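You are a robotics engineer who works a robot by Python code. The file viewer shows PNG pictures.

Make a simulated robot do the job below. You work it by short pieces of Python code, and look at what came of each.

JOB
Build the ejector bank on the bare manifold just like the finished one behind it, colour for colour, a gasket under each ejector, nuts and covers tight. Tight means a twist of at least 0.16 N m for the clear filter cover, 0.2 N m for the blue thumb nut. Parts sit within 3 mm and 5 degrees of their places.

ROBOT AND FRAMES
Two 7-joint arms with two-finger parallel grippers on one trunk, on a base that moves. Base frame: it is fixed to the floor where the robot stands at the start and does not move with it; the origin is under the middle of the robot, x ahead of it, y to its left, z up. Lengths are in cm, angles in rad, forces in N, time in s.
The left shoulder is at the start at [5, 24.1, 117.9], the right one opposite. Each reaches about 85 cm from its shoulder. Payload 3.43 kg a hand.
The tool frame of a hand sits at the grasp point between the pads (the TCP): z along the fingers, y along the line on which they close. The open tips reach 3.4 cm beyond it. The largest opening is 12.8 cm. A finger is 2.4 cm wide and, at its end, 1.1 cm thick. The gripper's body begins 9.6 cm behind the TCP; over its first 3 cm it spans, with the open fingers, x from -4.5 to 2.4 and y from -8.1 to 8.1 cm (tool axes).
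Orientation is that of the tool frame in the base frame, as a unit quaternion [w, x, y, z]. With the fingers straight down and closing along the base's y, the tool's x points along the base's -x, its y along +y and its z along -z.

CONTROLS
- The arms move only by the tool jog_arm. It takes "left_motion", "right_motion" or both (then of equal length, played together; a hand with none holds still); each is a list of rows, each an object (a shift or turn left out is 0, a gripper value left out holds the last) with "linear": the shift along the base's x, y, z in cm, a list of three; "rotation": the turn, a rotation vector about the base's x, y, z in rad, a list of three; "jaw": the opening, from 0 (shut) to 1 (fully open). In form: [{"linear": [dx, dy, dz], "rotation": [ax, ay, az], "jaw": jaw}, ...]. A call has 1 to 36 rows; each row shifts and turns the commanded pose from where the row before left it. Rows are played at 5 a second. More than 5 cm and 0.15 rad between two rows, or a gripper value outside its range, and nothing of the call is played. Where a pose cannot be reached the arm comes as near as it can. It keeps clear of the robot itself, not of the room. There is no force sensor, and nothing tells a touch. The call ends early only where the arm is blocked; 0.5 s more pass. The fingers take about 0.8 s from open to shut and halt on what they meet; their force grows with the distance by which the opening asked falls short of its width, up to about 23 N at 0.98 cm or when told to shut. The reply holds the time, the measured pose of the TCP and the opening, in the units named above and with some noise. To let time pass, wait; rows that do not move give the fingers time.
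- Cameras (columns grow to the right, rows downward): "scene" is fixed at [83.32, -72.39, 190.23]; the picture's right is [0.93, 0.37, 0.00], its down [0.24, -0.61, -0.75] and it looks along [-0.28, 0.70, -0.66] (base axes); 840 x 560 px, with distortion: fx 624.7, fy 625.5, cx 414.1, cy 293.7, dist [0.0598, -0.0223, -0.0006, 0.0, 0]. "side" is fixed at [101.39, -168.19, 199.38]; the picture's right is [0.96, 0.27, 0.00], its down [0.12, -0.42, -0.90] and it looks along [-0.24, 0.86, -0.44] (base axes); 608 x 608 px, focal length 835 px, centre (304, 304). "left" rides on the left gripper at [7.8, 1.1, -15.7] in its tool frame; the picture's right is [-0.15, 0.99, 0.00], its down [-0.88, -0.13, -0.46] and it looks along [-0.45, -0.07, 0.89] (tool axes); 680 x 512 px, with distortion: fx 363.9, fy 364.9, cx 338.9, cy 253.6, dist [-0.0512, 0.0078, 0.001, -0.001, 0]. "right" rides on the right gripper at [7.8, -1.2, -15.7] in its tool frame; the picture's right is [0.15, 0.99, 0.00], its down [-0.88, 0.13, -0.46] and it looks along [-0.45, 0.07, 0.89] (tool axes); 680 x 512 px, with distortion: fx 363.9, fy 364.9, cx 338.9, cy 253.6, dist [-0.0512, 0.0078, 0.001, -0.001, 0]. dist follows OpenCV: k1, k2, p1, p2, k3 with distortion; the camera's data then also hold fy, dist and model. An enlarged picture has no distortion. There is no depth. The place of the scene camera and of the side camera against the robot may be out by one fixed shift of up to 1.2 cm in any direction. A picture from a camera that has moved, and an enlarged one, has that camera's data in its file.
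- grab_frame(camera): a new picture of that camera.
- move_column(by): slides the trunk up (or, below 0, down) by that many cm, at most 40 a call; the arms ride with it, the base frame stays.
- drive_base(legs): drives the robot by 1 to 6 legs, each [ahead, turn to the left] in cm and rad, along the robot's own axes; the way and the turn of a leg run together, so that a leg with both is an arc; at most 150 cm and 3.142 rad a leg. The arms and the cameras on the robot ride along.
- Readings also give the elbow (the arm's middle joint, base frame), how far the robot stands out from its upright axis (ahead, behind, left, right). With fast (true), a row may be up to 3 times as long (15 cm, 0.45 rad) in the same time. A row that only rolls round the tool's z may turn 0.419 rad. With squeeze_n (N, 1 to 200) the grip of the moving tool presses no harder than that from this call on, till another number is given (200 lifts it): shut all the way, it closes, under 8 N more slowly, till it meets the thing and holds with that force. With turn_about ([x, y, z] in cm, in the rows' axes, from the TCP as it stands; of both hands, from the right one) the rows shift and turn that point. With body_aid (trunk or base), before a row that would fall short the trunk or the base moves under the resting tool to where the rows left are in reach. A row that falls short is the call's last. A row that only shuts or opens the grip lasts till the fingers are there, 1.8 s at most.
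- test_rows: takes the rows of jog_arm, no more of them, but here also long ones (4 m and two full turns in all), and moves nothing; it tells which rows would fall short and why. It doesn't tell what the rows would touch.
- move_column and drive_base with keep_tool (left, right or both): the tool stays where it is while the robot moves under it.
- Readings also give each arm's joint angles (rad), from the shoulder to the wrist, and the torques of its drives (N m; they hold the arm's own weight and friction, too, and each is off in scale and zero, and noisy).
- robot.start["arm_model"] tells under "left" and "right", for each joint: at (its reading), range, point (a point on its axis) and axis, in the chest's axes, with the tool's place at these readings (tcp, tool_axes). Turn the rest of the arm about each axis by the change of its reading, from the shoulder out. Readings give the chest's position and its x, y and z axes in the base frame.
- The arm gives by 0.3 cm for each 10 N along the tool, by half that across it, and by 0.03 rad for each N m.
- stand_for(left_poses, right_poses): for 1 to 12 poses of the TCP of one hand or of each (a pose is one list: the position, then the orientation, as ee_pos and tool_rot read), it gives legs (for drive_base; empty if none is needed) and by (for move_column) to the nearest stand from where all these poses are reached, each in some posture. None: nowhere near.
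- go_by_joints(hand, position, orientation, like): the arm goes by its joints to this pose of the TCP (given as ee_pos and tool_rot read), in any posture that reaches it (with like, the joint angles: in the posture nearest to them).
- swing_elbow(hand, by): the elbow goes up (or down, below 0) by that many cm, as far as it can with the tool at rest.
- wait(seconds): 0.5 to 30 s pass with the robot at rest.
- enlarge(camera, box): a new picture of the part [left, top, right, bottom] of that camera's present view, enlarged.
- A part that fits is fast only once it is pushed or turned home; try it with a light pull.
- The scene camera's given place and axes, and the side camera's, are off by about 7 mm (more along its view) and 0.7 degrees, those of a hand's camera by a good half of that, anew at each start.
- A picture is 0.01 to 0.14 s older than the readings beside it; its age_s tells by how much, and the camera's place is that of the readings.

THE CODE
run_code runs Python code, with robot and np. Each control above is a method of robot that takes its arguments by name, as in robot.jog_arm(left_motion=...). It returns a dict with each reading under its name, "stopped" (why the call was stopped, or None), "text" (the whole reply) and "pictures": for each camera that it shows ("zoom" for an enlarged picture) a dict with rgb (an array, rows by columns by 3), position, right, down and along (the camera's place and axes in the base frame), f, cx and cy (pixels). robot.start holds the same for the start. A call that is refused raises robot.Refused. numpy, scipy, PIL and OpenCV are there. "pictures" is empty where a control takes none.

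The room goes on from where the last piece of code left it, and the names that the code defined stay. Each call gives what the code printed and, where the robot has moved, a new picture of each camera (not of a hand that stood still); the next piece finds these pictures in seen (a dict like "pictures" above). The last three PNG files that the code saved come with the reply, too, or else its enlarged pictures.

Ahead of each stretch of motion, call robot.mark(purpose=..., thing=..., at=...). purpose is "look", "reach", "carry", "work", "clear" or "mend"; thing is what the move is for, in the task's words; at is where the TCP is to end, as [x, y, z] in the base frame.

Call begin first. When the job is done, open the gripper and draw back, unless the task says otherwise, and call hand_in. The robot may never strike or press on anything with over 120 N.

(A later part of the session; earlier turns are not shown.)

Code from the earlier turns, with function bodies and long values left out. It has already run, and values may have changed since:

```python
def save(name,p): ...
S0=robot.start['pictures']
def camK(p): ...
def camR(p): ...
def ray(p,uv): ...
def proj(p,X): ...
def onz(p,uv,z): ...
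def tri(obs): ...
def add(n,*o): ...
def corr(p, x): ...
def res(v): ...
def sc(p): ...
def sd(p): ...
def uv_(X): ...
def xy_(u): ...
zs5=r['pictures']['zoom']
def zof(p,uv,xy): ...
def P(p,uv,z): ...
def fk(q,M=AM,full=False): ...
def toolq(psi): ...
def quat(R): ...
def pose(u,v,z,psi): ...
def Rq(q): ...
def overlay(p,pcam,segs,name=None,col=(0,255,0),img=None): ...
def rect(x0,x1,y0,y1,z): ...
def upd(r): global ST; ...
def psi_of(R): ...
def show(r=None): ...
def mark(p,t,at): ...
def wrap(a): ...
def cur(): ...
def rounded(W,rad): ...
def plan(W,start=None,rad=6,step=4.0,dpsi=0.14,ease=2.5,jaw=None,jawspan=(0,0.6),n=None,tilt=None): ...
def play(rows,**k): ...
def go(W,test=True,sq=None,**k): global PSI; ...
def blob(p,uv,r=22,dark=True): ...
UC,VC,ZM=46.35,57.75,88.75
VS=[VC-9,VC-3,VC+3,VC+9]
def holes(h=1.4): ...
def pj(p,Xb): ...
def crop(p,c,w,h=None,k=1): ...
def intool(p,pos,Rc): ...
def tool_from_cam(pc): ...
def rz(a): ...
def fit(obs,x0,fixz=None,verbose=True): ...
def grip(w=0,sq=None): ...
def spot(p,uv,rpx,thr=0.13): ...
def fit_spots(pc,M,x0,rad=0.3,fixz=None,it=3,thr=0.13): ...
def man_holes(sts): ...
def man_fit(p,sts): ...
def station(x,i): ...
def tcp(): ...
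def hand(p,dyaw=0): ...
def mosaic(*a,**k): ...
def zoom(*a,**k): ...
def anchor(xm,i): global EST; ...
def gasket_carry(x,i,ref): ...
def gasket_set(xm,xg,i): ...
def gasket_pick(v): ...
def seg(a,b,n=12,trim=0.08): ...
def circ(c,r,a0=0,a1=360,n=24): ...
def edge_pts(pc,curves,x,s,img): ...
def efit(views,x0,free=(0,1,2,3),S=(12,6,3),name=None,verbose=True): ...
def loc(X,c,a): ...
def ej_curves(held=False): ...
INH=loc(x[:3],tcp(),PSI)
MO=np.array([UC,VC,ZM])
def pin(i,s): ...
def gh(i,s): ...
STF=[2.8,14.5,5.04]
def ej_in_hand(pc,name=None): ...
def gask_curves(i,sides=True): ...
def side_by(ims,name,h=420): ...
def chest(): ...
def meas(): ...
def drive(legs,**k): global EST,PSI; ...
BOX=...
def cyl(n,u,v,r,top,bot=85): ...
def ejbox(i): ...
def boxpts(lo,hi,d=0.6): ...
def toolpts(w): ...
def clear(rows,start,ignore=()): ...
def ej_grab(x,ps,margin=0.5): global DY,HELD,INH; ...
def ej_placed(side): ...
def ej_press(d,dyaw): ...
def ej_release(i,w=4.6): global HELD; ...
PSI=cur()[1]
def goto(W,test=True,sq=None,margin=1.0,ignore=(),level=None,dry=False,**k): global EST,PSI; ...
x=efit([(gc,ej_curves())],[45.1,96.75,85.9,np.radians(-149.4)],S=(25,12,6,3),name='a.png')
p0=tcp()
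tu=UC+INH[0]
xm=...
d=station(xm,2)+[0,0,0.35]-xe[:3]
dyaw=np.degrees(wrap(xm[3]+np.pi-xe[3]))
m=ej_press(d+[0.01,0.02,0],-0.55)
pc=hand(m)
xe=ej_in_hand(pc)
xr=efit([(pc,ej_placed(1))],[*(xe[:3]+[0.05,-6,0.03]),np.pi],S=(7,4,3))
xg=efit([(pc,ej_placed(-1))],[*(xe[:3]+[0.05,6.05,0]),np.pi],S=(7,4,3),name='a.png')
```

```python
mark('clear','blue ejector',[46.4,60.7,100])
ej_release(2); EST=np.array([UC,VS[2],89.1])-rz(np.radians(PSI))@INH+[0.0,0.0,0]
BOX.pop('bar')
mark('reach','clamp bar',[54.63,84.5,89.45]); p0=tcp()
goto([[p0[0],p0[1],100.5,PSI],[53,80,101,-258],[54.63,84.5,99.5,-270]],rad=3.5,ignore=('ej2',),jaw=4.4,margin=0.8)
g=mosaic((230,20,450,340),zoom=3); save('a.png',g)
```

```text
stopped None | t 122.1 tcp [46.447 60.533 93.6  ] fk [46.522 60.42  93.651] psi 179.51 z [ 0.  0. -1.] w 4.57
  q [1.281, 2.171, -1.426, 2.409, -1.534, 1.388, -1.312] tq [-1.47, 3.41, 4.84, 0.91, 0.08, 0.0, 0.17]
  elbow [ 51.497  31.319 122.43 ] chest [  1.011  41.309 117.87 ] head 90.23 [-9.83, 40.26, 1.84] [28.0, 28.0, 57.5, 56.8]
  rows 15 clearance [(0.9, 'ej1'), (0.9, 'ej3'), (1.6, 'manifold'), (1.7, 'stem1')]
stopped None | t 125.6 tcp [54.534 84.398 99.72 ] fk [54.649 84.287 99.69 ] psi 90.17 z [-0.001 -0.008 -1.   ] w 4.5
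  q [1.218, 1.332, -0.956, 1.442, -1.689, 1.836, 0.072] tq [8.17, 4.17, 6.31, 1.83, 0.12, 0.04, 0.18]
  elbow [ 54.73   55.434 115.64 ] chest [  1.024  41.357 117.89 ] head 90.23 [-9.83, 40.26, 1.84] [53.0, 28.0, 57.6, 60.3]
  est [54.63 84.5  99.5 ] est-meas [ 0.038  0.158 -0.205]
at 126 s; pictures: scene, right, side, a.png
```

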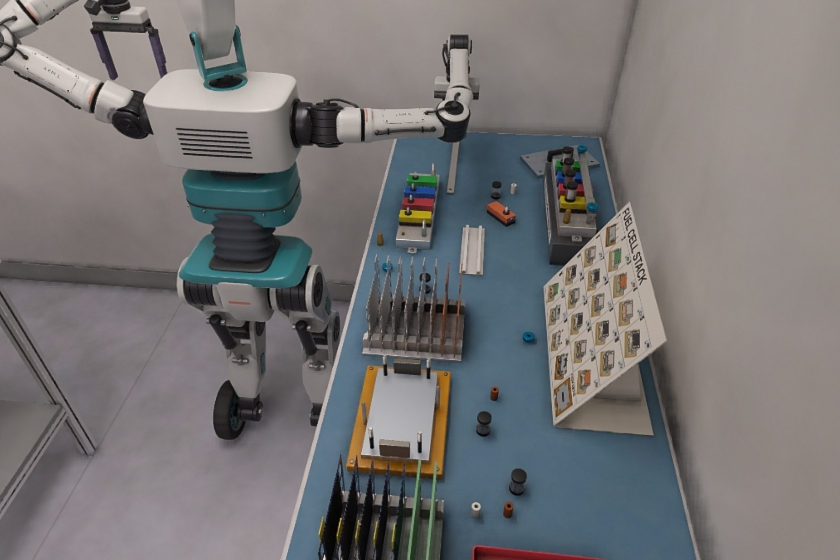

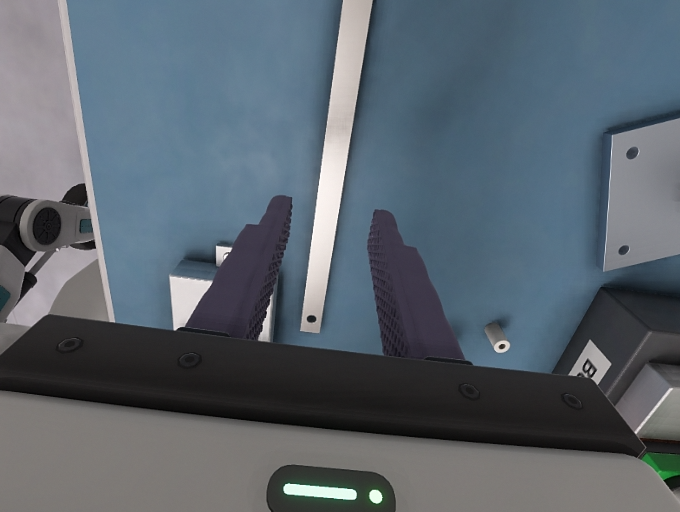

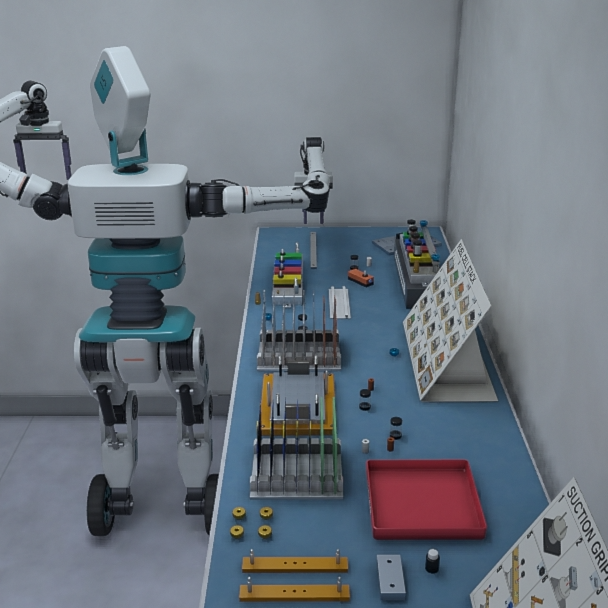

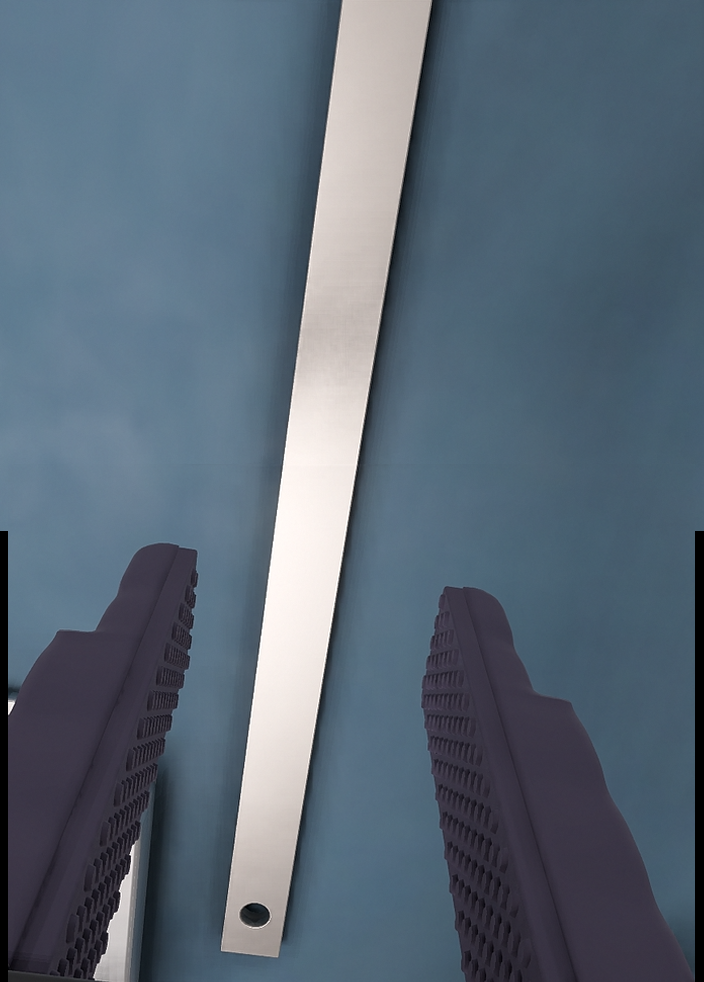

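```python
gc=hand(g)
BE=[seg([-1,-15,0],[-1,10,0],40),seg([1,-15,0],[1,10,0],40),seg([-1,-16,0],[1,-16,0],8),circ([0,-14.5,0],0.5,n=20)]
xb=efit([(gc,BE[:2])],[54.6,84.5,86.4,0],free=(0,2,3),S=(12,6,3))
for z in (xb[2],86.5-0.2):
    h=P(gc,(255,915),z); print(z,'hole',h,'d',np.linalg.norm(P(gc,(239.5,913),z)-P(gc,(270.5,917),z)),'end',P(gc,(221,952),z),P(gc,(279,957),z))
pr=dict(seen['right']);pr['est']=EST.copy();pr=hand(pr)
q=zoom((200,275),6); save('a.png',q); qc=hand(q)
w1=zoom((497,335),6); save('b.png',w1)
```

```text
efit [54.489 84.5   85.673] yaw 0.02 n 80 med 0.06 in 1.00
85.67301126564463 hole [54.513 69.376 85.673] d 1.0534557972828569 end [53.539 67.62  85.673] [55.54  67.708 85.673]
86.3 hole [54.501 69.866 86.3  ] d 1.0311111611292014 end [53.547 68.147 86.3  ] [55.506 68.233 86.3  ]
at 126 s; pictures: a.png, b.png
```

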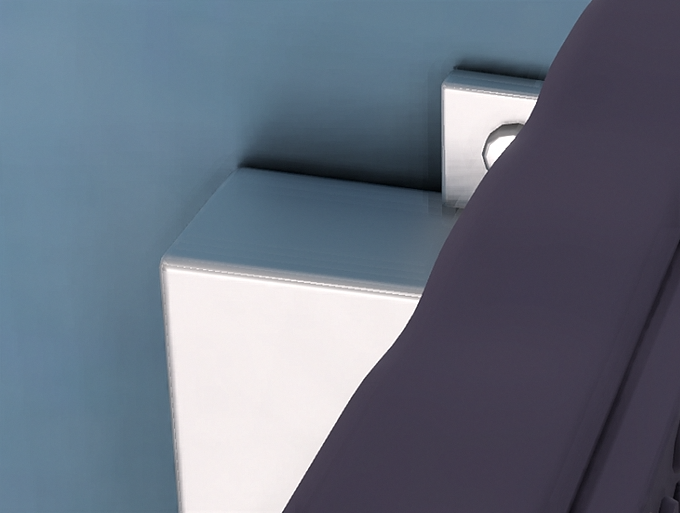

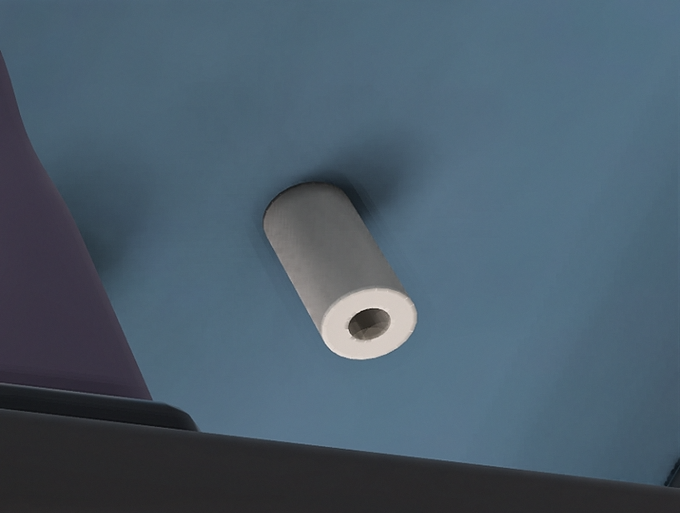

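```python
print(P(qc,(161,262),88.55),P(qc,(241,166),85.7))
wc=hand(w1); print('white1 top',P(wc,(369,324),88.1),'d',np.linalg.norm(P(wc,(322,331),88.1)-P(wc,(417,317),88.1)),'hole',np.linalg.norm(P(wc,(348,326),88.1)-P(wc,(391,321),88.1)),'bottom z',zof(wc,(308,216),xy_(P(wc,(369,324),88.1))))
goto([[54.53,84.42,93,-270],[54.53,84.42,89.42,-270]],step=2.2,rad=2,jaw=3.6,margin=0,ease=3,level=(0,-0.003))
print(meas())
g=mosaic((230,20,450,340),zoom=3); save('a.png',g)
```

```text
[41.736 74.331 88.55 ] [41.797 74.383 85.7  ]
white1 top [73.366 70.705 88.1  ] d 1.5604493444562637 hole 0.7070086815102782 bottom z 85.30365766615132
  rows 8 clearance [(0.3, 'table'), (8.5, 'manifold'), (9.0, 'studF'), (13.7, 'ej3')]
stopped None | t 127.5 tcp [54.571 84.191 89.48 ] fk [54.56  84.268 89.44 ] psi 90.08 z [ 0.  0. -1.] w 3.6
  q [1.004, 1.353, -1.035, 1.459, -1.684, 1.536, 0.079] tq [7.01, 6.8, 6.38, 1.94, 0.09, -0.1, 0.13]
  elbow [ 55.313  54.033 114.26 ] chest [  1.024  41.357 117.89 ] head 90.23 [-9.83, 40.26, 1.84] [52.7, 28.0, 57.6, 60.2]
  est [54.53 84.42 89.42] est-meas [-0.035  0.191 -0.04 ]
[54.565 84.229 89.46 ]
at 128 s; pictures: scene, right, side, a.png
```

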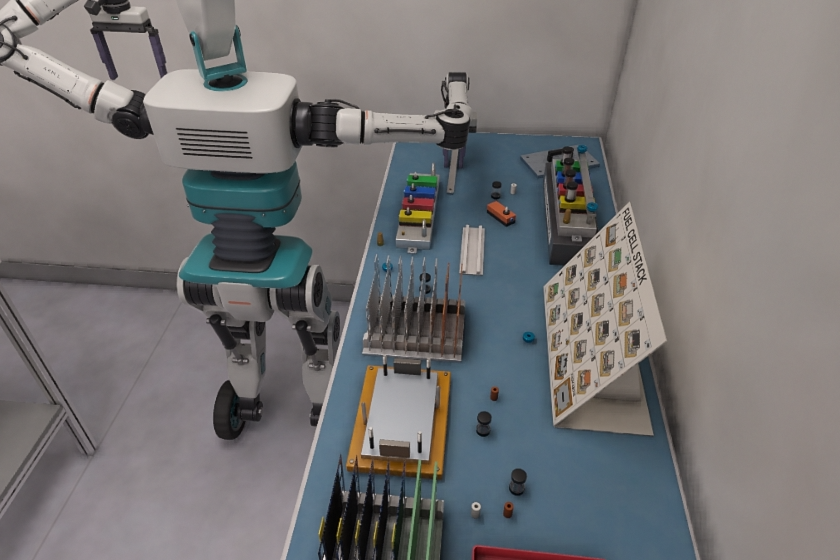

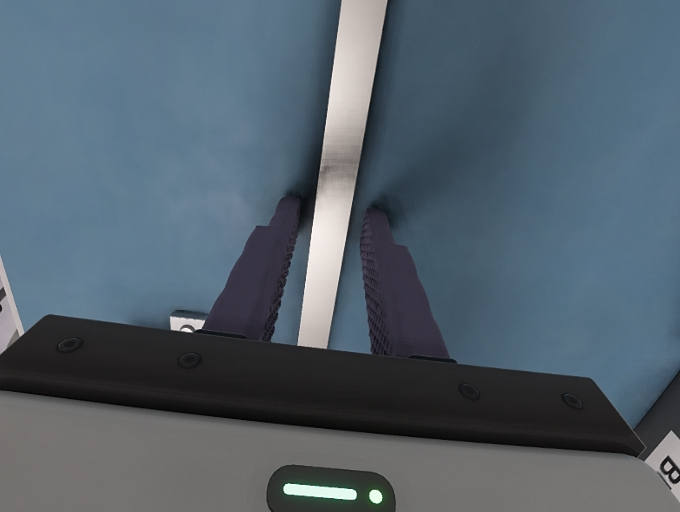

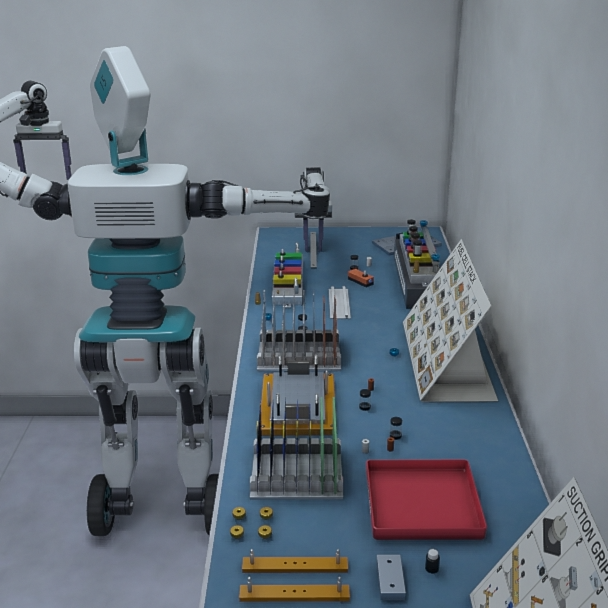

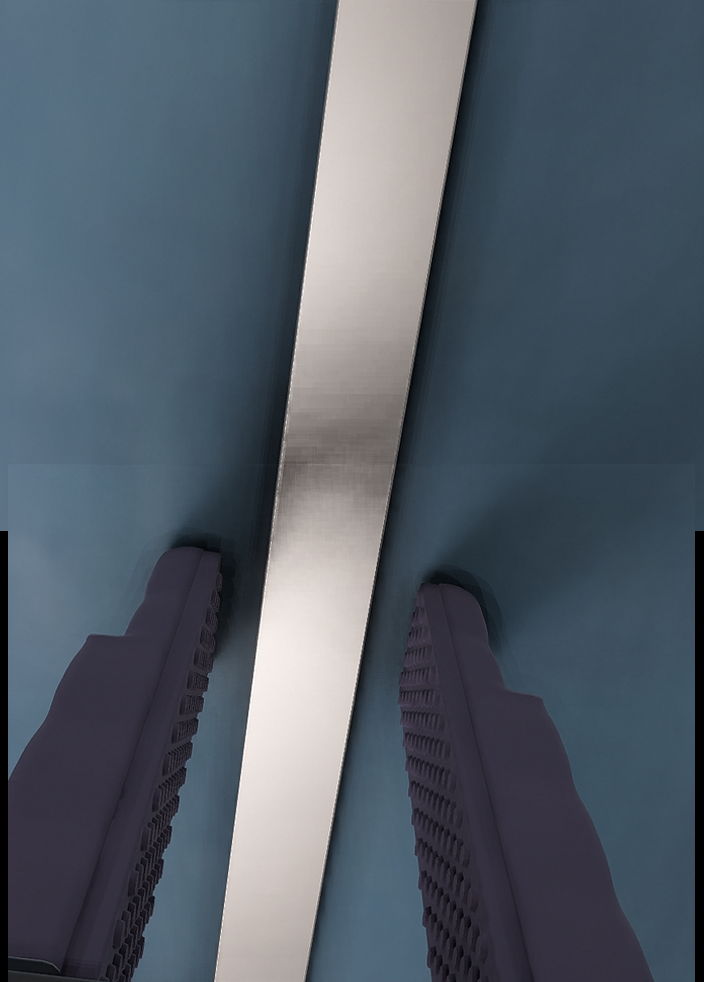

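```python
r=grip(0,sq=200)
q2=zoom((190,318),6); 
c=proj(sc(S0['scene']),xy_([54.6,80,87]))[0]; a=zoom(c,10,'scene'); side_by([q2,a],'a.png',513)
g=mosaic((230,20,450,340),zoom=3); xb=efit([(hand(g),BE[:2])],[54.55,84.5,86.3,0],free=(0,2,3),S=(12,6,3)); print(xb[:3]-tcp())
```

```text
stopped None | t 128.5 tcp [54.539 84.189 89.52 ] fk [54.514 84.312 89.508] psi 90.08 z [-0.001  0.002 -1.   ] w 1.95
  q [1.004, 1.353, -1.033, 1.459, -1.682, 1.536, 0.079] tq [7.18, 7.14, 6.22, 1.76, 0.0, 0.02, 0.19]
  elbow [ 55.313  54.033 114.26 ] chest [  1.024  41.357 117.89 ] head 90.23 [-9.83, 40.26, 1.84] [52.7, 28.0, 57.6, 60.2]
efit [54.524 84.5   86.101] yaw 0.13 n 63 med 0.17 in 0.97
[-0.006  0.08  -3.319]
at 129 s; pictures: scene, right, side, a.png
```

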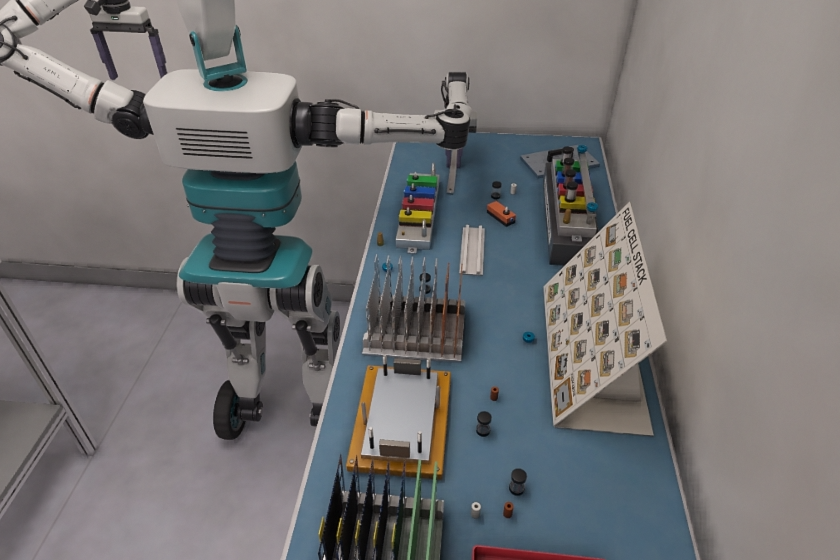

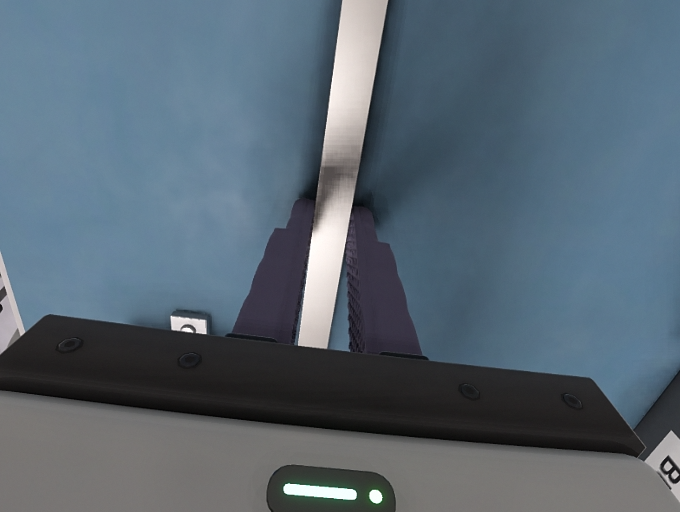

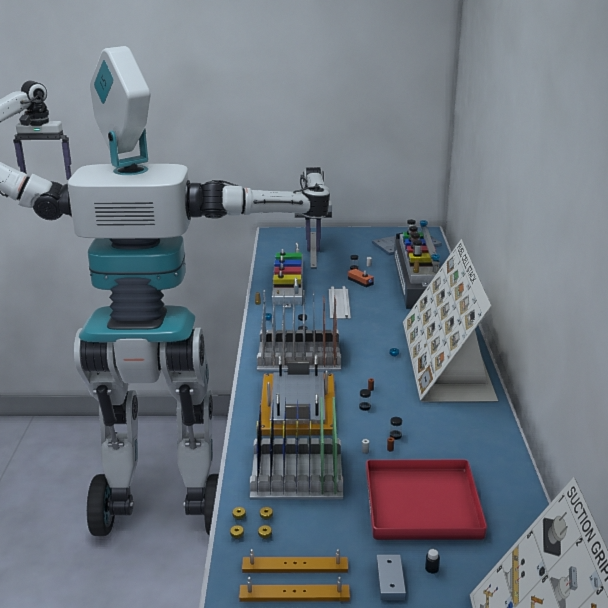

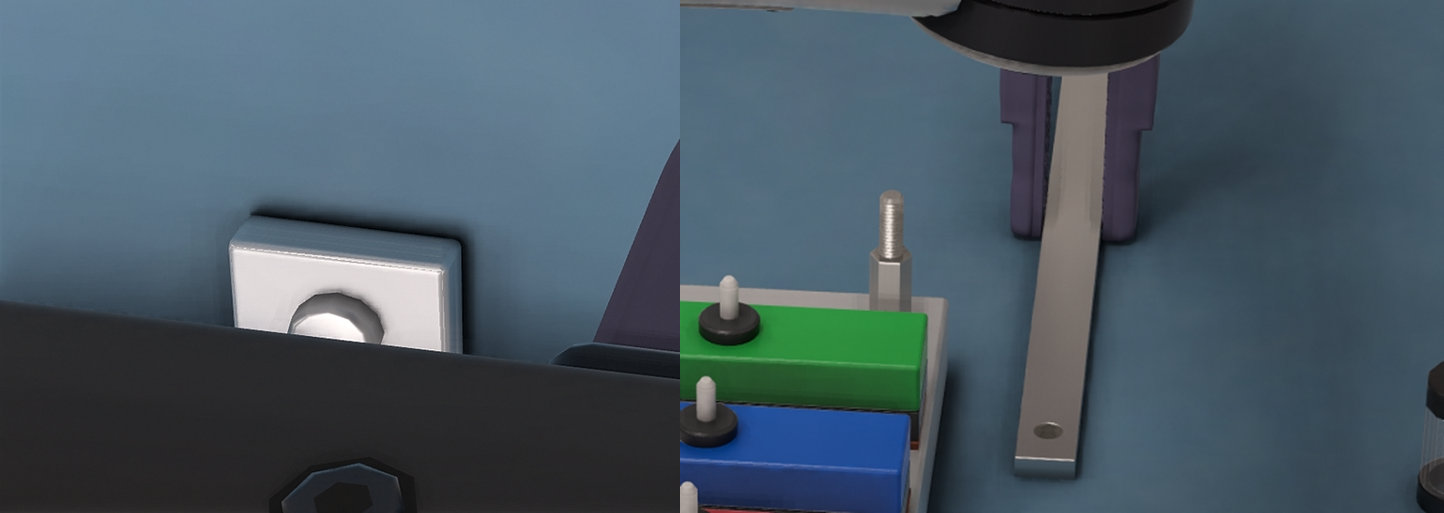

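```python
q2c=hand(q2); z1=-0.205; z2=-0.09
A1=P(qc,(443,86),86.4+z1);A2=P(q2c,(231,246),86.4+z2);B1=P(qc,(454,68),85.88+z1);B2=P(q2c,(252,216),85.88+z2)
print(A1,A2,B1,B2)
h=P(gc,(255,915),86.48+z1); cen=h+[0,14.5,0]+((A2-A1)+(B2-B1))/2; off=cen-tcp(); print('bar centre top in hand',off)
BAROFF=np.array([0,off[1],off[2]])
HELD=([-16,-1,2.95],[16,1,3.6])
mark('carry','clamp bar',[49.15,VC,95.3]); p0=tcp()
tv=VC-BAROFF[1]
goto([[p0[0],p0[1],98.5,-270],[54,62,100,-270],[49.15,tv,99.5,-270],[49.15,tv,98.0,-270]],rad=3,step=3.0,ease=3,ignore=('table',),margin=0.4)
m=mosaic((130,0,560,340),zoom=2.1); save('a.png',m)
c=proj(sc(S0['scene']),xy_([49,46,94]))[0]; a=zoom(c,12,'scene'); c=proj(sd(S0['side']),xy_([49,56,94]))[0]; b=zoom(c,10,'side'); side_by([a,b],'b.png',560)
```

```text
[45.101 76.559 86.195] [45.154 76.543 86.31 ] [45.112 76.612 85.675] [45.173 76.57  85.79 ]
bar centre top in hand [ 0.028 -0.103 -3.03 ]
  rows 16 clearance [(0.6, 'studF'), (0.6, 'studN'), (2.5, 'manifold'), (2.7, 'ej0')]
stopped None | t 132.0 tcp [48.93  57.466 98.32 ] fk [48.979 57.334 98.254] psi 90.08 z [-0.001  0.002 -1.   ] w 1.95
  q [1.264, 2.344, -1.267, 2.372, -1.365, 1.471, 0.052] tq [-3.17, 3.22, 6.47, 0.0, 0.07, 0.03, 0.17]
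  elbow [ 48.465  27.324 124.56 ] chest [  0.981  41.275 117.67 ] head 90.23 [-9.83, 40.26, 1.84] [28.0, 28.0, 57.5, 54.6]
  est [49.15  57.853 98.   ] est-meas [ 0.196  0.454 -0.287]
at 132 s; pictures: scene, right, side, a.png, b.png
```

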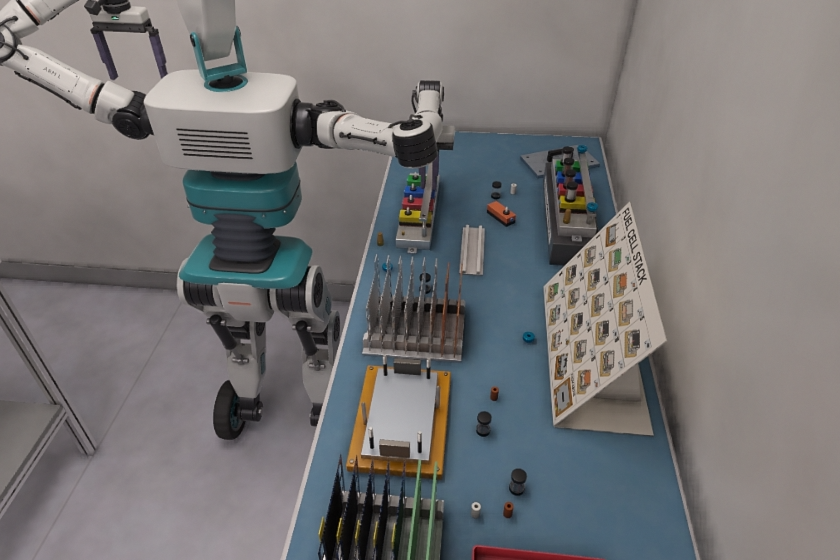

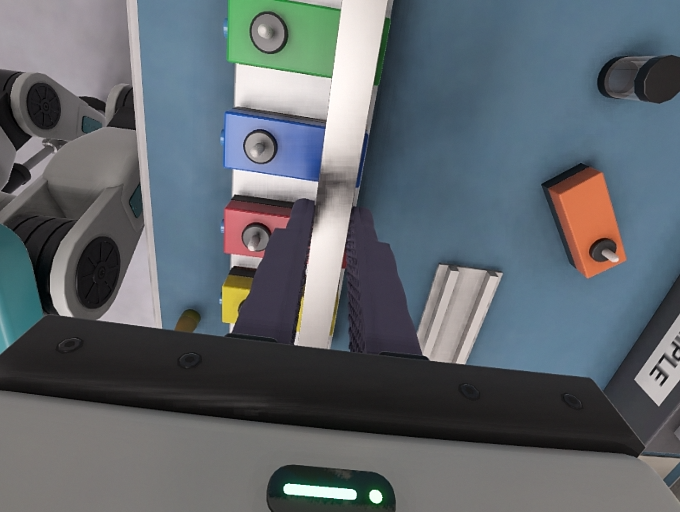

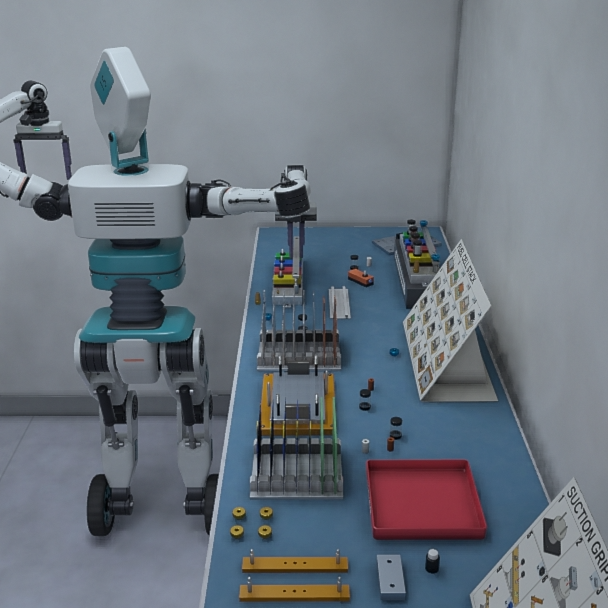

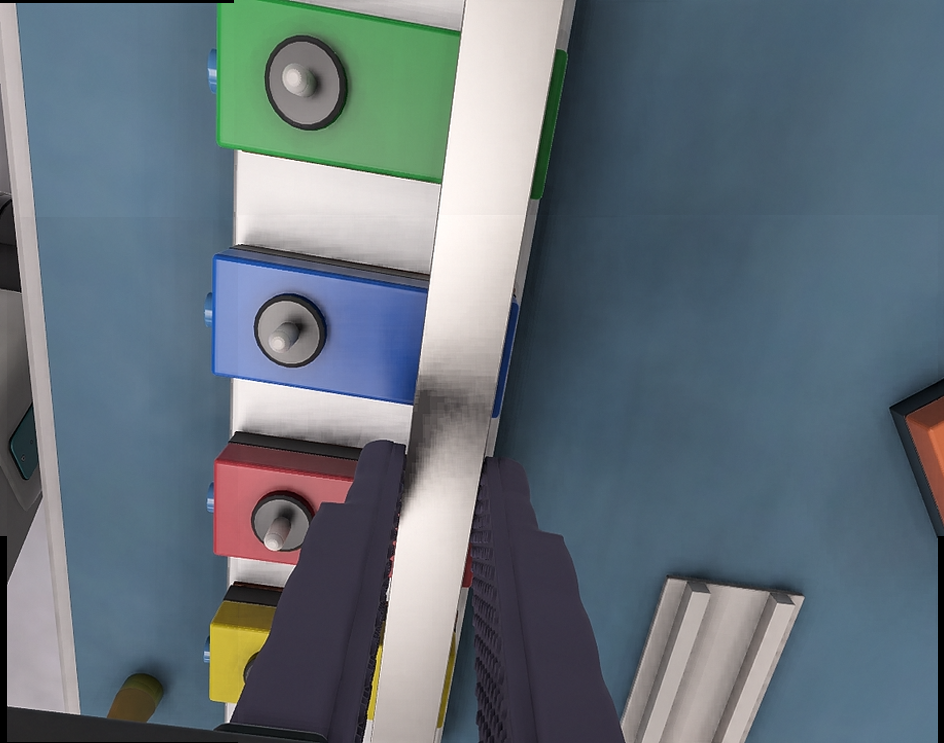

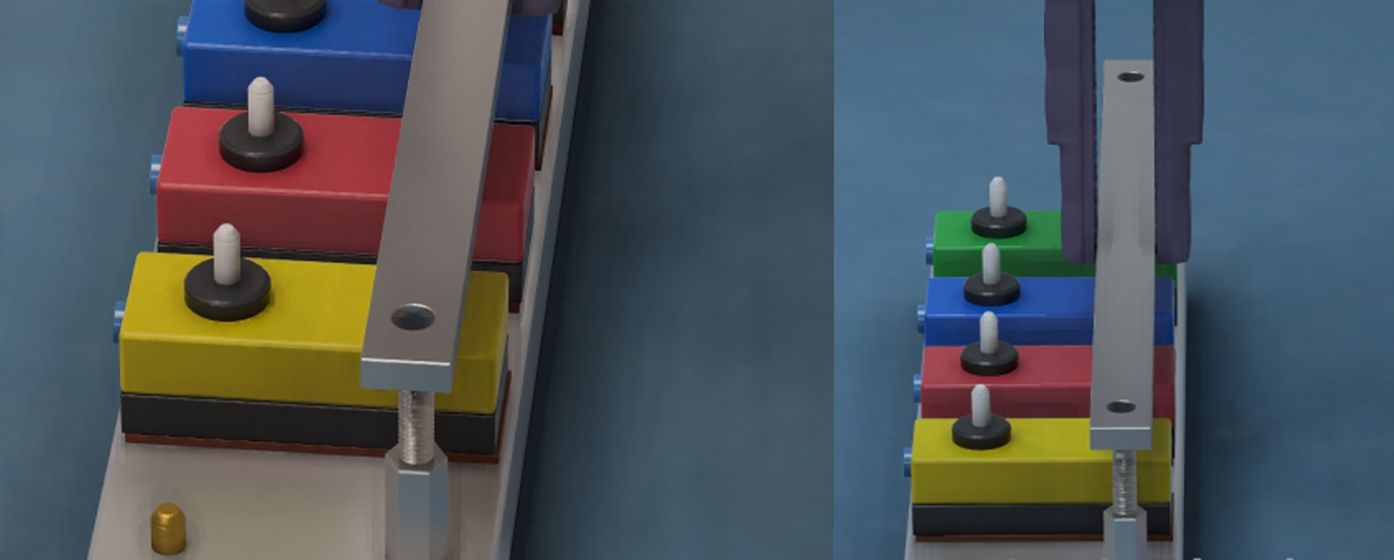

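```python
EJ=np.array([[46.33,48.73],[46.42,54.79],[46.34,60.77],[46.42,66.82]])
def boss(i,z=3.35): return [EJ[i,0]-2-UC,EJ[i,1]-VC,z]
pc=hand(m)
xm=fit([(pc,[boss(3),boss(2),boss(1),boss(3,4.9),boss(2,4.9),boss(1,4.9)],[(306,82),(290,330),(281,521),(295,76),(279,341),(273,541)])],[*MO,0])
xb=efit([(pc,[seg([-.98,-8,0],[-.98,-3,0],10),seg([.98,-8,0],[.98,-3,0],10),seg([-.98,1.5,0],[-.98,9,0],20),seg([.98,1.5,0],[.98,9,0],20)])],[*(tcp()+BAROFF),0],free=(0,3),S=(5,3))
tgt=xm[:3]+rz(xm[3])@[2.8,0,0]; print('to go',tgt[:2]-xb[:2],np.degrees(xm[3]-xb[3]),'bar top z',xb[2]-xm[2]+ZM)
zb=xb[2]-xm[2]+ZM
k=608/560
for cam,pp,holes_,tips in [(sc(a),1,[(412,316)],[(227,228),(261,81)]),(sd(b),k,[(286.5,407),(296.5,76.5)],[(147,387),(155,314),(157,246),(164,180)])]:
    e=np.mean([P(cam,np.array(t)*pp,ZM+4.9)-(np.array(boss(i,4.9))+MO) for i,t in enumerate(tips)],0)
    print('cam err',e,[P(cam,np.array(h)*pp,zb)-e for h in holes_])
X,e=tri([(sc(a),(412,316)),(sd(b),(286.5*k,407*k))]);X2,e2=tri([(sc(a),(227,228)),(sd(b),(147*k,387*k))]);print(uv_(X)-uv_(X2)+np.array(boss(0,4.9))+MO)
```

```text
fit [46.376 57.842 88.296] yaw -0.08 rms 0.63 max 1.42
efit [49.132 57.75  94.97 ] yaw 0.09 n 60 med 0.16 in 1.00
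to go [0.043 0.088] -0.17264385584862618 bar top z 95.42387684542607
cam err [-0.081  0.057  0.   ] [array([49.055, 43.169, 95.424])]
cam err [-0.003 -0.004  0.   ] [array([49.08 , 43.02 , 95.424]), array([49.068, 72.203, 95.424])]
[49.059 43.333 95.305]
at 132 s; pictures: none, as the robot has not moved
```

```python
t=EST+[0.06,0.09,0]
goto([[t[0],t[1],EST[2]-0.4,-270.08],[t[0],t[1],EST[2]-1.65,-270.08]],step=0.5,rad=0.25,margin=-9)
c=proj(sc(S0['scene']),xy_([49,46,94]))[0]; a=zoom(c,12,'scene'); c=proj(sd(S0['side']),xy_([49,56,94]))[0]; b=zoom(c,10,'side'); side_by([a,b],'b.png',560)
```

```text
rows 6 clearance [(-0.7, 'studF'), (-0.6, 'studN'), (1.1, 'ej0'), (1.1, 'ej1')]
stopped None | t 133.5 tcp [49.181 57.625 96.54 ] fk [49.149 57.459 96.416] psi 90.08 z [-0.004 -0.001 -1.   ] w 1.95
  q [1.25, 2.327, -1.335, 2.367, -1.414, 1.415, 0.056] tq [-2.65, 3.19, 6.52, -0.73, -0.61, -0.43, 0.37]
  elbow [ 48.913  27.565 124.55 ] chest [  0.939  41.235 117.67 ] head 90.22 [-9.83, 40.26, 1.84] [28.0, 28.0, 57.5, 54.8]
  est [49.21  57.943 96.35 ] est-meas [ 0.045  0.401 -0.128]
at 134 s; pictures: scene, right, side, b.png
```

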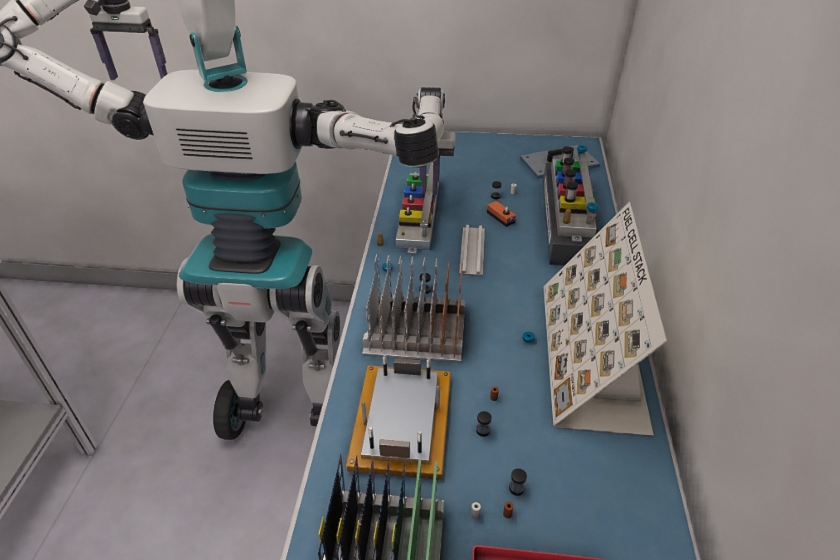

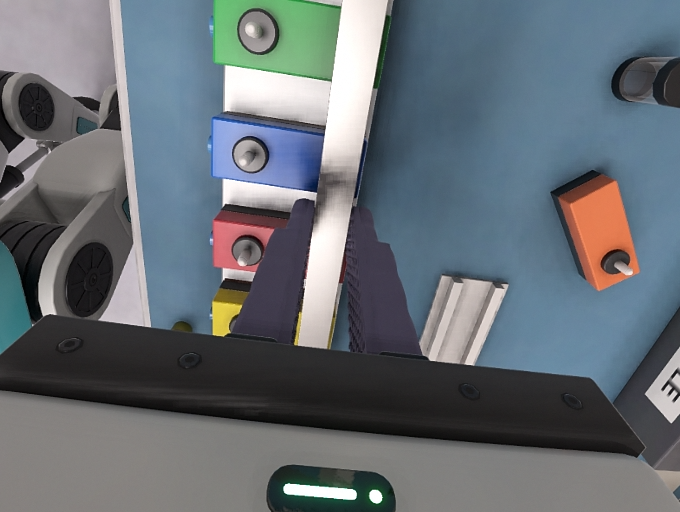

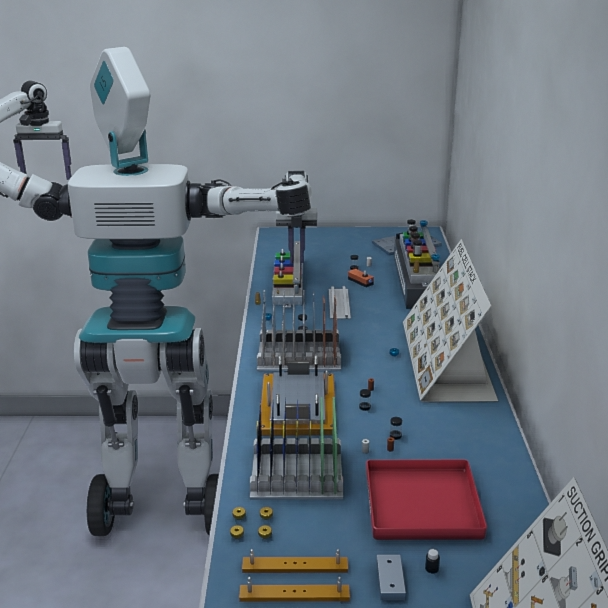

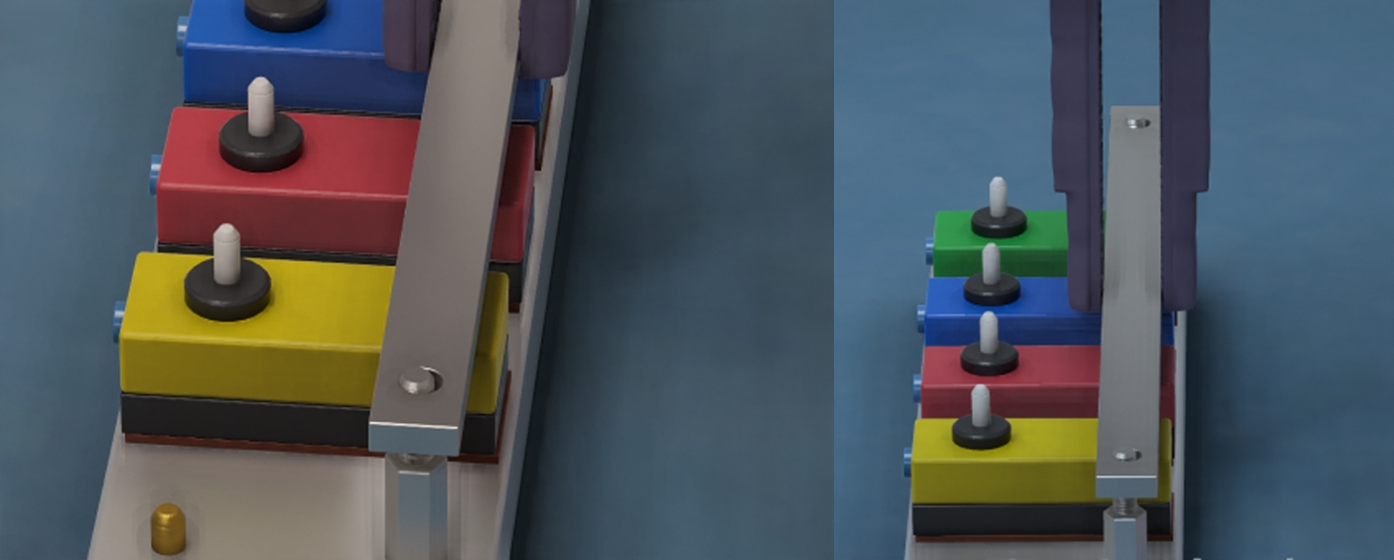

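```python
goto([[EST[0]-0.15,EST[1],EST[2]-0.3,PSI],[EST[0]-0.15,EST[1],EST[2]-1.45,PSI]],step=0.5,rad=0.25,margin=-9)
c=proj(sc(S0['scene']),xy_([49,46,94]))[0]; a=zoom(c,12,'scene'); c=proj(sd(S0['side']),xy_([49,56,94]))[0]; b=zoom(c,10,'side'); side_by([a,b],'b.png',560)
```

```text
rows 6 clearance [(-0.7, 'studF'), (-0.6, 'studN'), (-0.4, 'ej0'), (-0.4, 'ej1')]
stopped None | t 134.9 tcp [49.061 57.565 95.49 ] fk [49.076 57.467 95.548] psi 90.08 z [ 0.002  0.001 -1.   ] w 1.96
  q [1.241, 2.321, -1.372, 2.374, -1.449, 1.381, 0.066] tq [-3.94, 1.75, 2.13, 1.04, 0.31, -0.71, 0.14]
  elbow [ 48.915  28.103 124.56 ] chest [  0.862  41.256 117.83 ] head 90.23 [-9.83, 40.26, 1.84] [28.0, 28.0, 57.6, 54.7]
  est [49.06  57.943 94.9  ] est-meas [-0.008  0.428 -0.619]
at 135 s; pictures: scene, right, side, b.png
```

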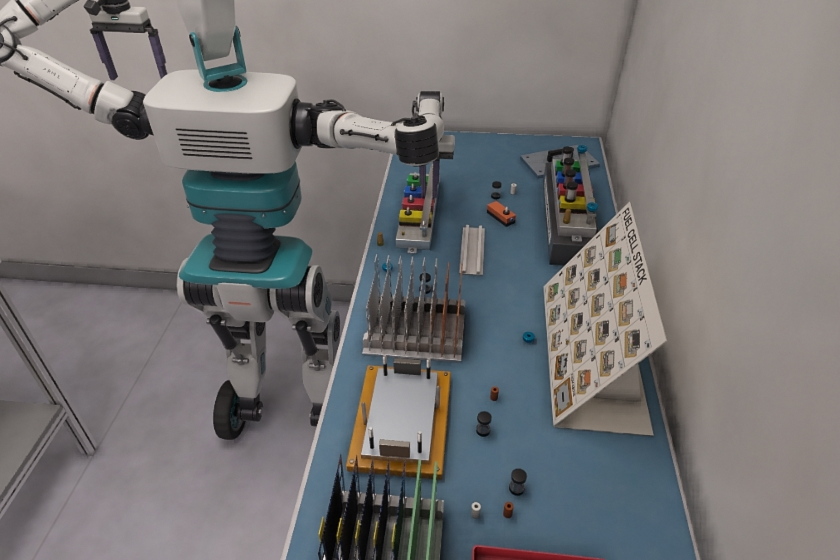

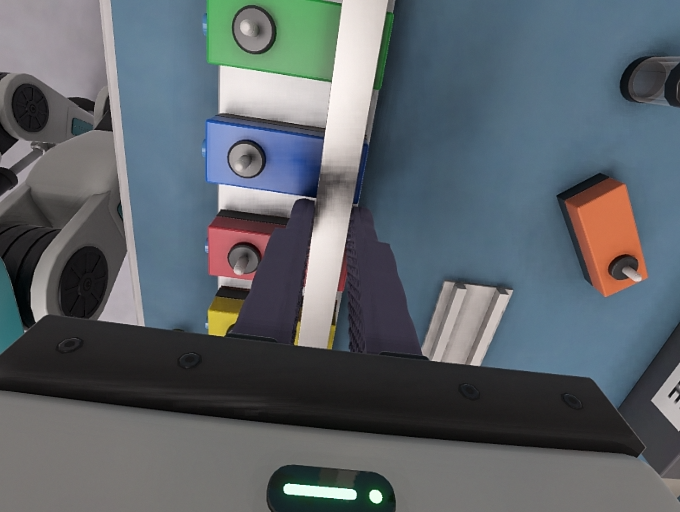

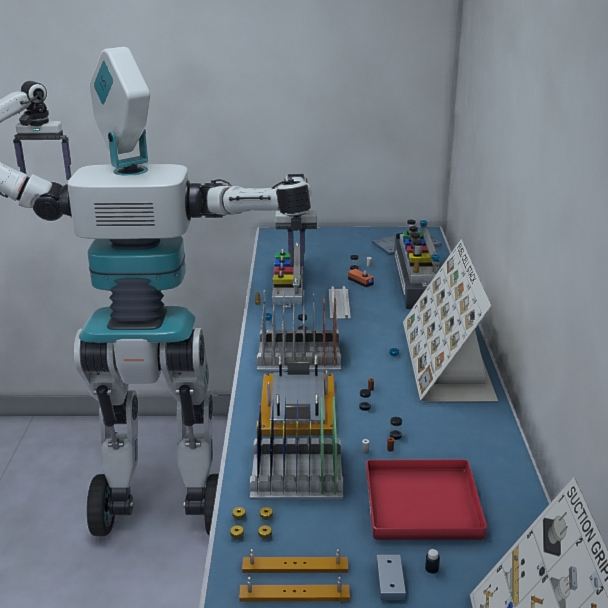

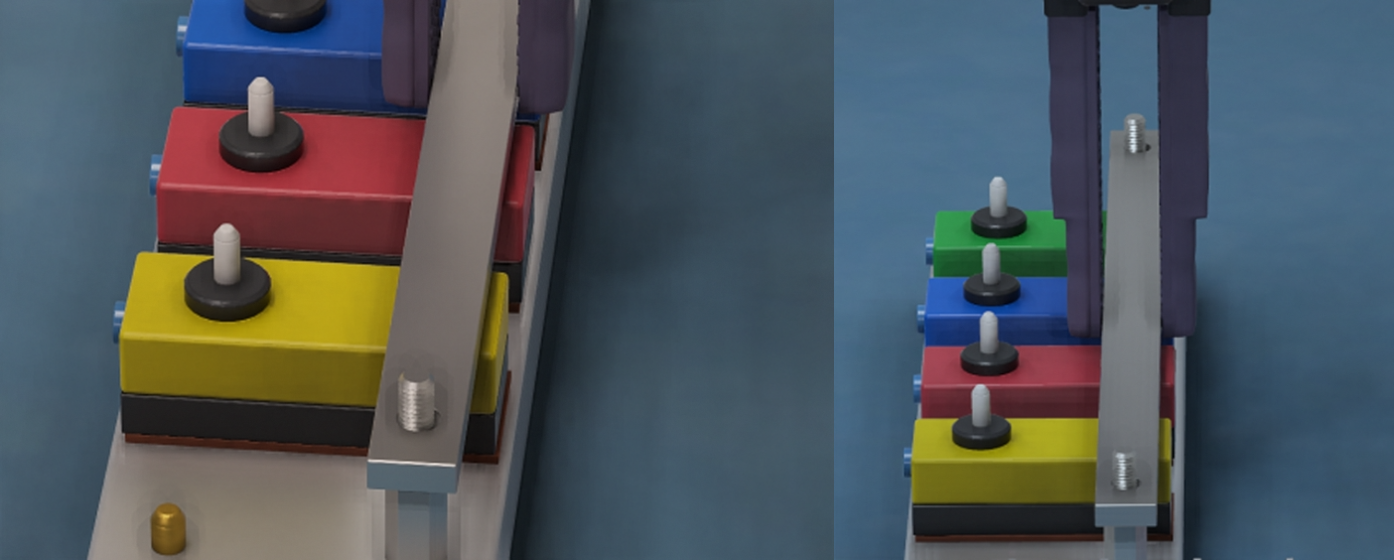

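```python
ZT=85.88
mark('clear','clamp bar',[49.1,57.8,100])
HELD=None; BOX['bar']=([48.15,41.7,91],[50.2,73.8,92.5])
play([{'linear':[0,0,0.3],'jaw':3.2/12.8},{'linear':[0,0,0.25]},{'jaw':3.2/12.8}])
OFFM=np.array([0.12,0.32,0.0]); EST=meas()+OFFM
cam=sc(zs5)
for n,top,bot,r0,lr in [('filter',(683.5,445),(680,499),0.75,((668,444),(699,446))),('cover',(581.5,436),(574,529),1.3,((554,434),(609,438)))]:
    b_=P(cam,bot,ZT); dirv=b_-uv_(cam['position']);dirv[2]=0;dirv/=np.linalg.norm(dirv); c_=b_+dirv*r0; zt=zof(cam,top,xy_(c_)); print(n,c_,zt-ZT,np.linalg.norm(P(cam,lr[0],zt)-P(cam,lr[1],zt)))
BOX.pop('white1')
mark('reach','white filter',[73.5,70.85,90.4]); p0=tcp()
goto([[p0[0],p0[1],99.5,PSI],[62,66,99.5,-270],[73.5,70.85,98,-270],[73.5,70.85,93.6,-270]],rad=3.5,ignore=('bar','ej1','ej2'),jaw=3.2,margin=0.8)
g=zoom((335,205),5); save('a.png',g)
```

```text
stopped None | t 135.6 tcp [49.046 57.703 95.57 ] fk [49.065 57.788 95.445] psi 90.17 z [ 0.002  0.001 -1.   ] w 3.15
  q [1.264, 2.314, -1.381, 2.377, -1.456, 1.395, 0.075] tq [-3.37, 3.14, 5.19, 0.91, 0.1, 0.03, 0.18]
  elbow [ 49.093  28.075 124.36 ] chest [  1.014  41.432 117.79 ] head 90.23 [-9.83, 40.27, 1.84] [28.0, 28.0, 57.5, 54.6]
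filter [73.603 71.193 85.88 ] 2.666598821798445 1.53095119187261
cover [68.357 68.502 85.88 ] 4.541075874491426 2.6839372085015882
  rows 11 clearance [(1.2, 'covD'), (2.2, 'stem2'), (2.6, 'stem1'), (3.7, 'manifold')]
stopped None | t 138.3 tcp [73.387 70.564 93.8  ] fk [73.449 70.546 93.793] psi 90.08 z [ 0.002  0.001 -1.   ] w 3.15
  q [1.096, 1.665, -1.189, 1.107, -1.492, 1.508, -0.548] tq [2.7, 7.15, 5.69, 0.61, 0.05, -0.11, 0.13]
  elbow [ 55.981  46.266 119.12 ] chest [  0.996  41.406 117.94 ] head 90.23 [-9.83, 40.26, 1.84] [38.9, 28.0, 57.6, 79.1]
  est [73.5  70.85 93.6 ] est-meas [ 0.082  0.295 -0.196]
at 138 s; pictures: scene, right, side, a.png
```

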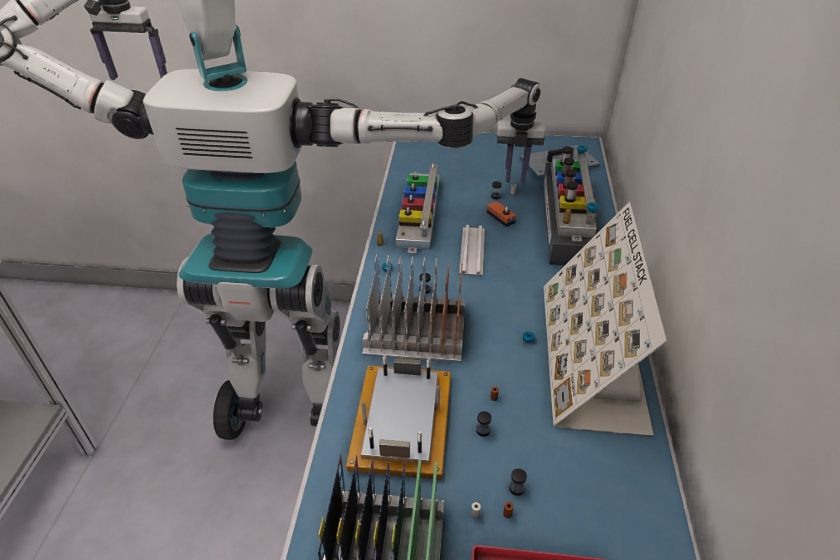

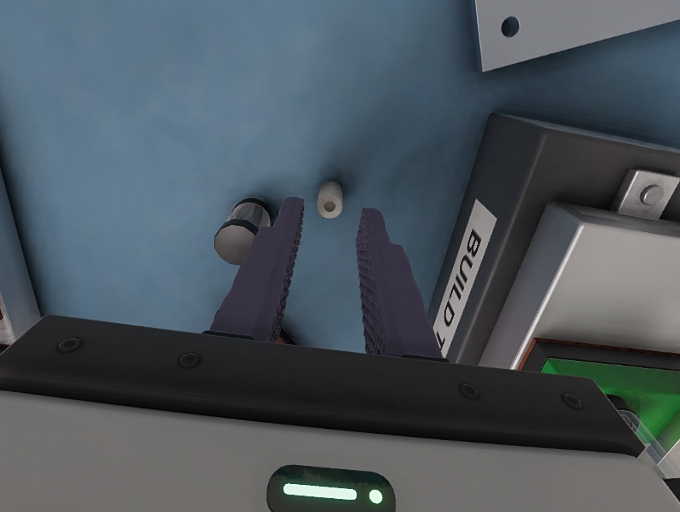

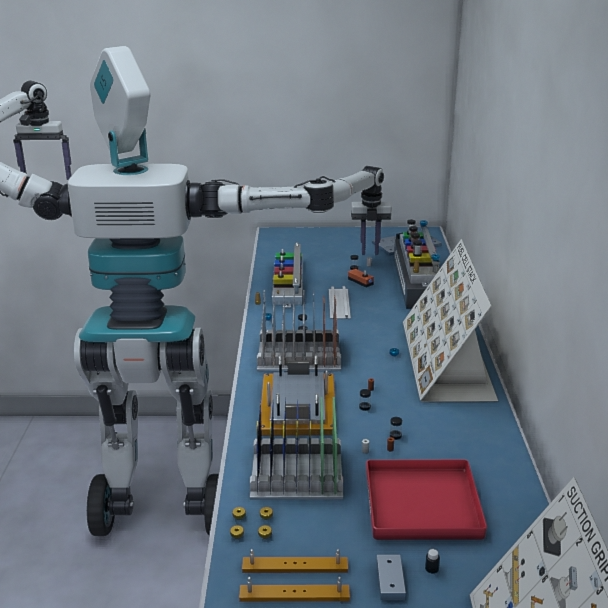

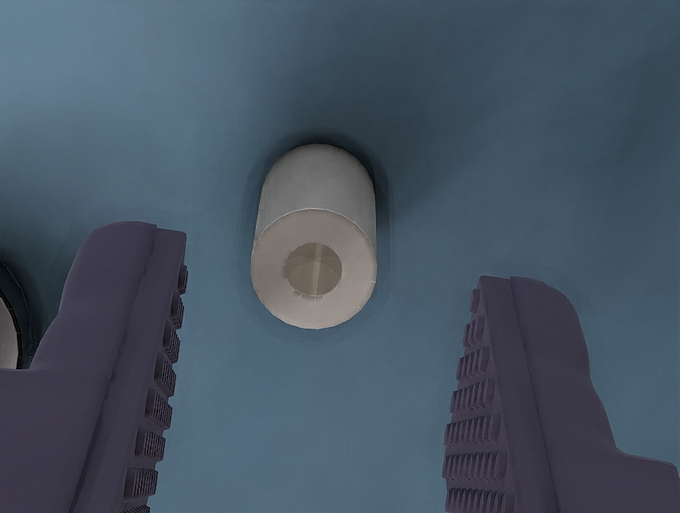

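```python
def cyl_curves(pc,c,R,H,Rb=None,bottom=True,top=(0,360),span=70):
    d=uv_(pc['position'])-np.array(c); a=np.degrees(np.arctan2(d[1],d[0]))
    C=[circ([0,0,H],R,a+top[0],a+top[1],28)]
    if bottom: C.append(circ([0,0,0],Rb or R,a-span,a+span,16))
    return C
def ztab(): return ZT+(EST-meas())[2]
gc=hand(g); z0=ztab(); 
c=P(gc,(314,268.5),z0+2.6); print(c)
for R in (0.74,0.76):
    xt=efit([(gc,[circ([0,0,0],R,n=30)])],[*c,0],free=(0,1,2),S=(6,3))
xbm=efit([(gc,cyl_curves(gc,c,.75,0)[1:])],[c[0],c[1],z0,0],free=(0,1),S=(12,6,3))
print('height',zof(gc,(314,268.5),xy_(xbm[:3]))-z0)
```

```text
[73.352 71.112 88.284]
efit [73.315 71.452 89.269] yaw 0.00 n 30 med 0.17 in 0.93
efit [73.331 71.256 88.724] yaw 0.00 n 30 med 0.17 in 0.93
efit [73.34  71.181 85.684] yaw 0.00 n 16 med 0.19 in 1.00
height 2.792188433589885
at 138 s; pictures: none, as the robot has not moved
```

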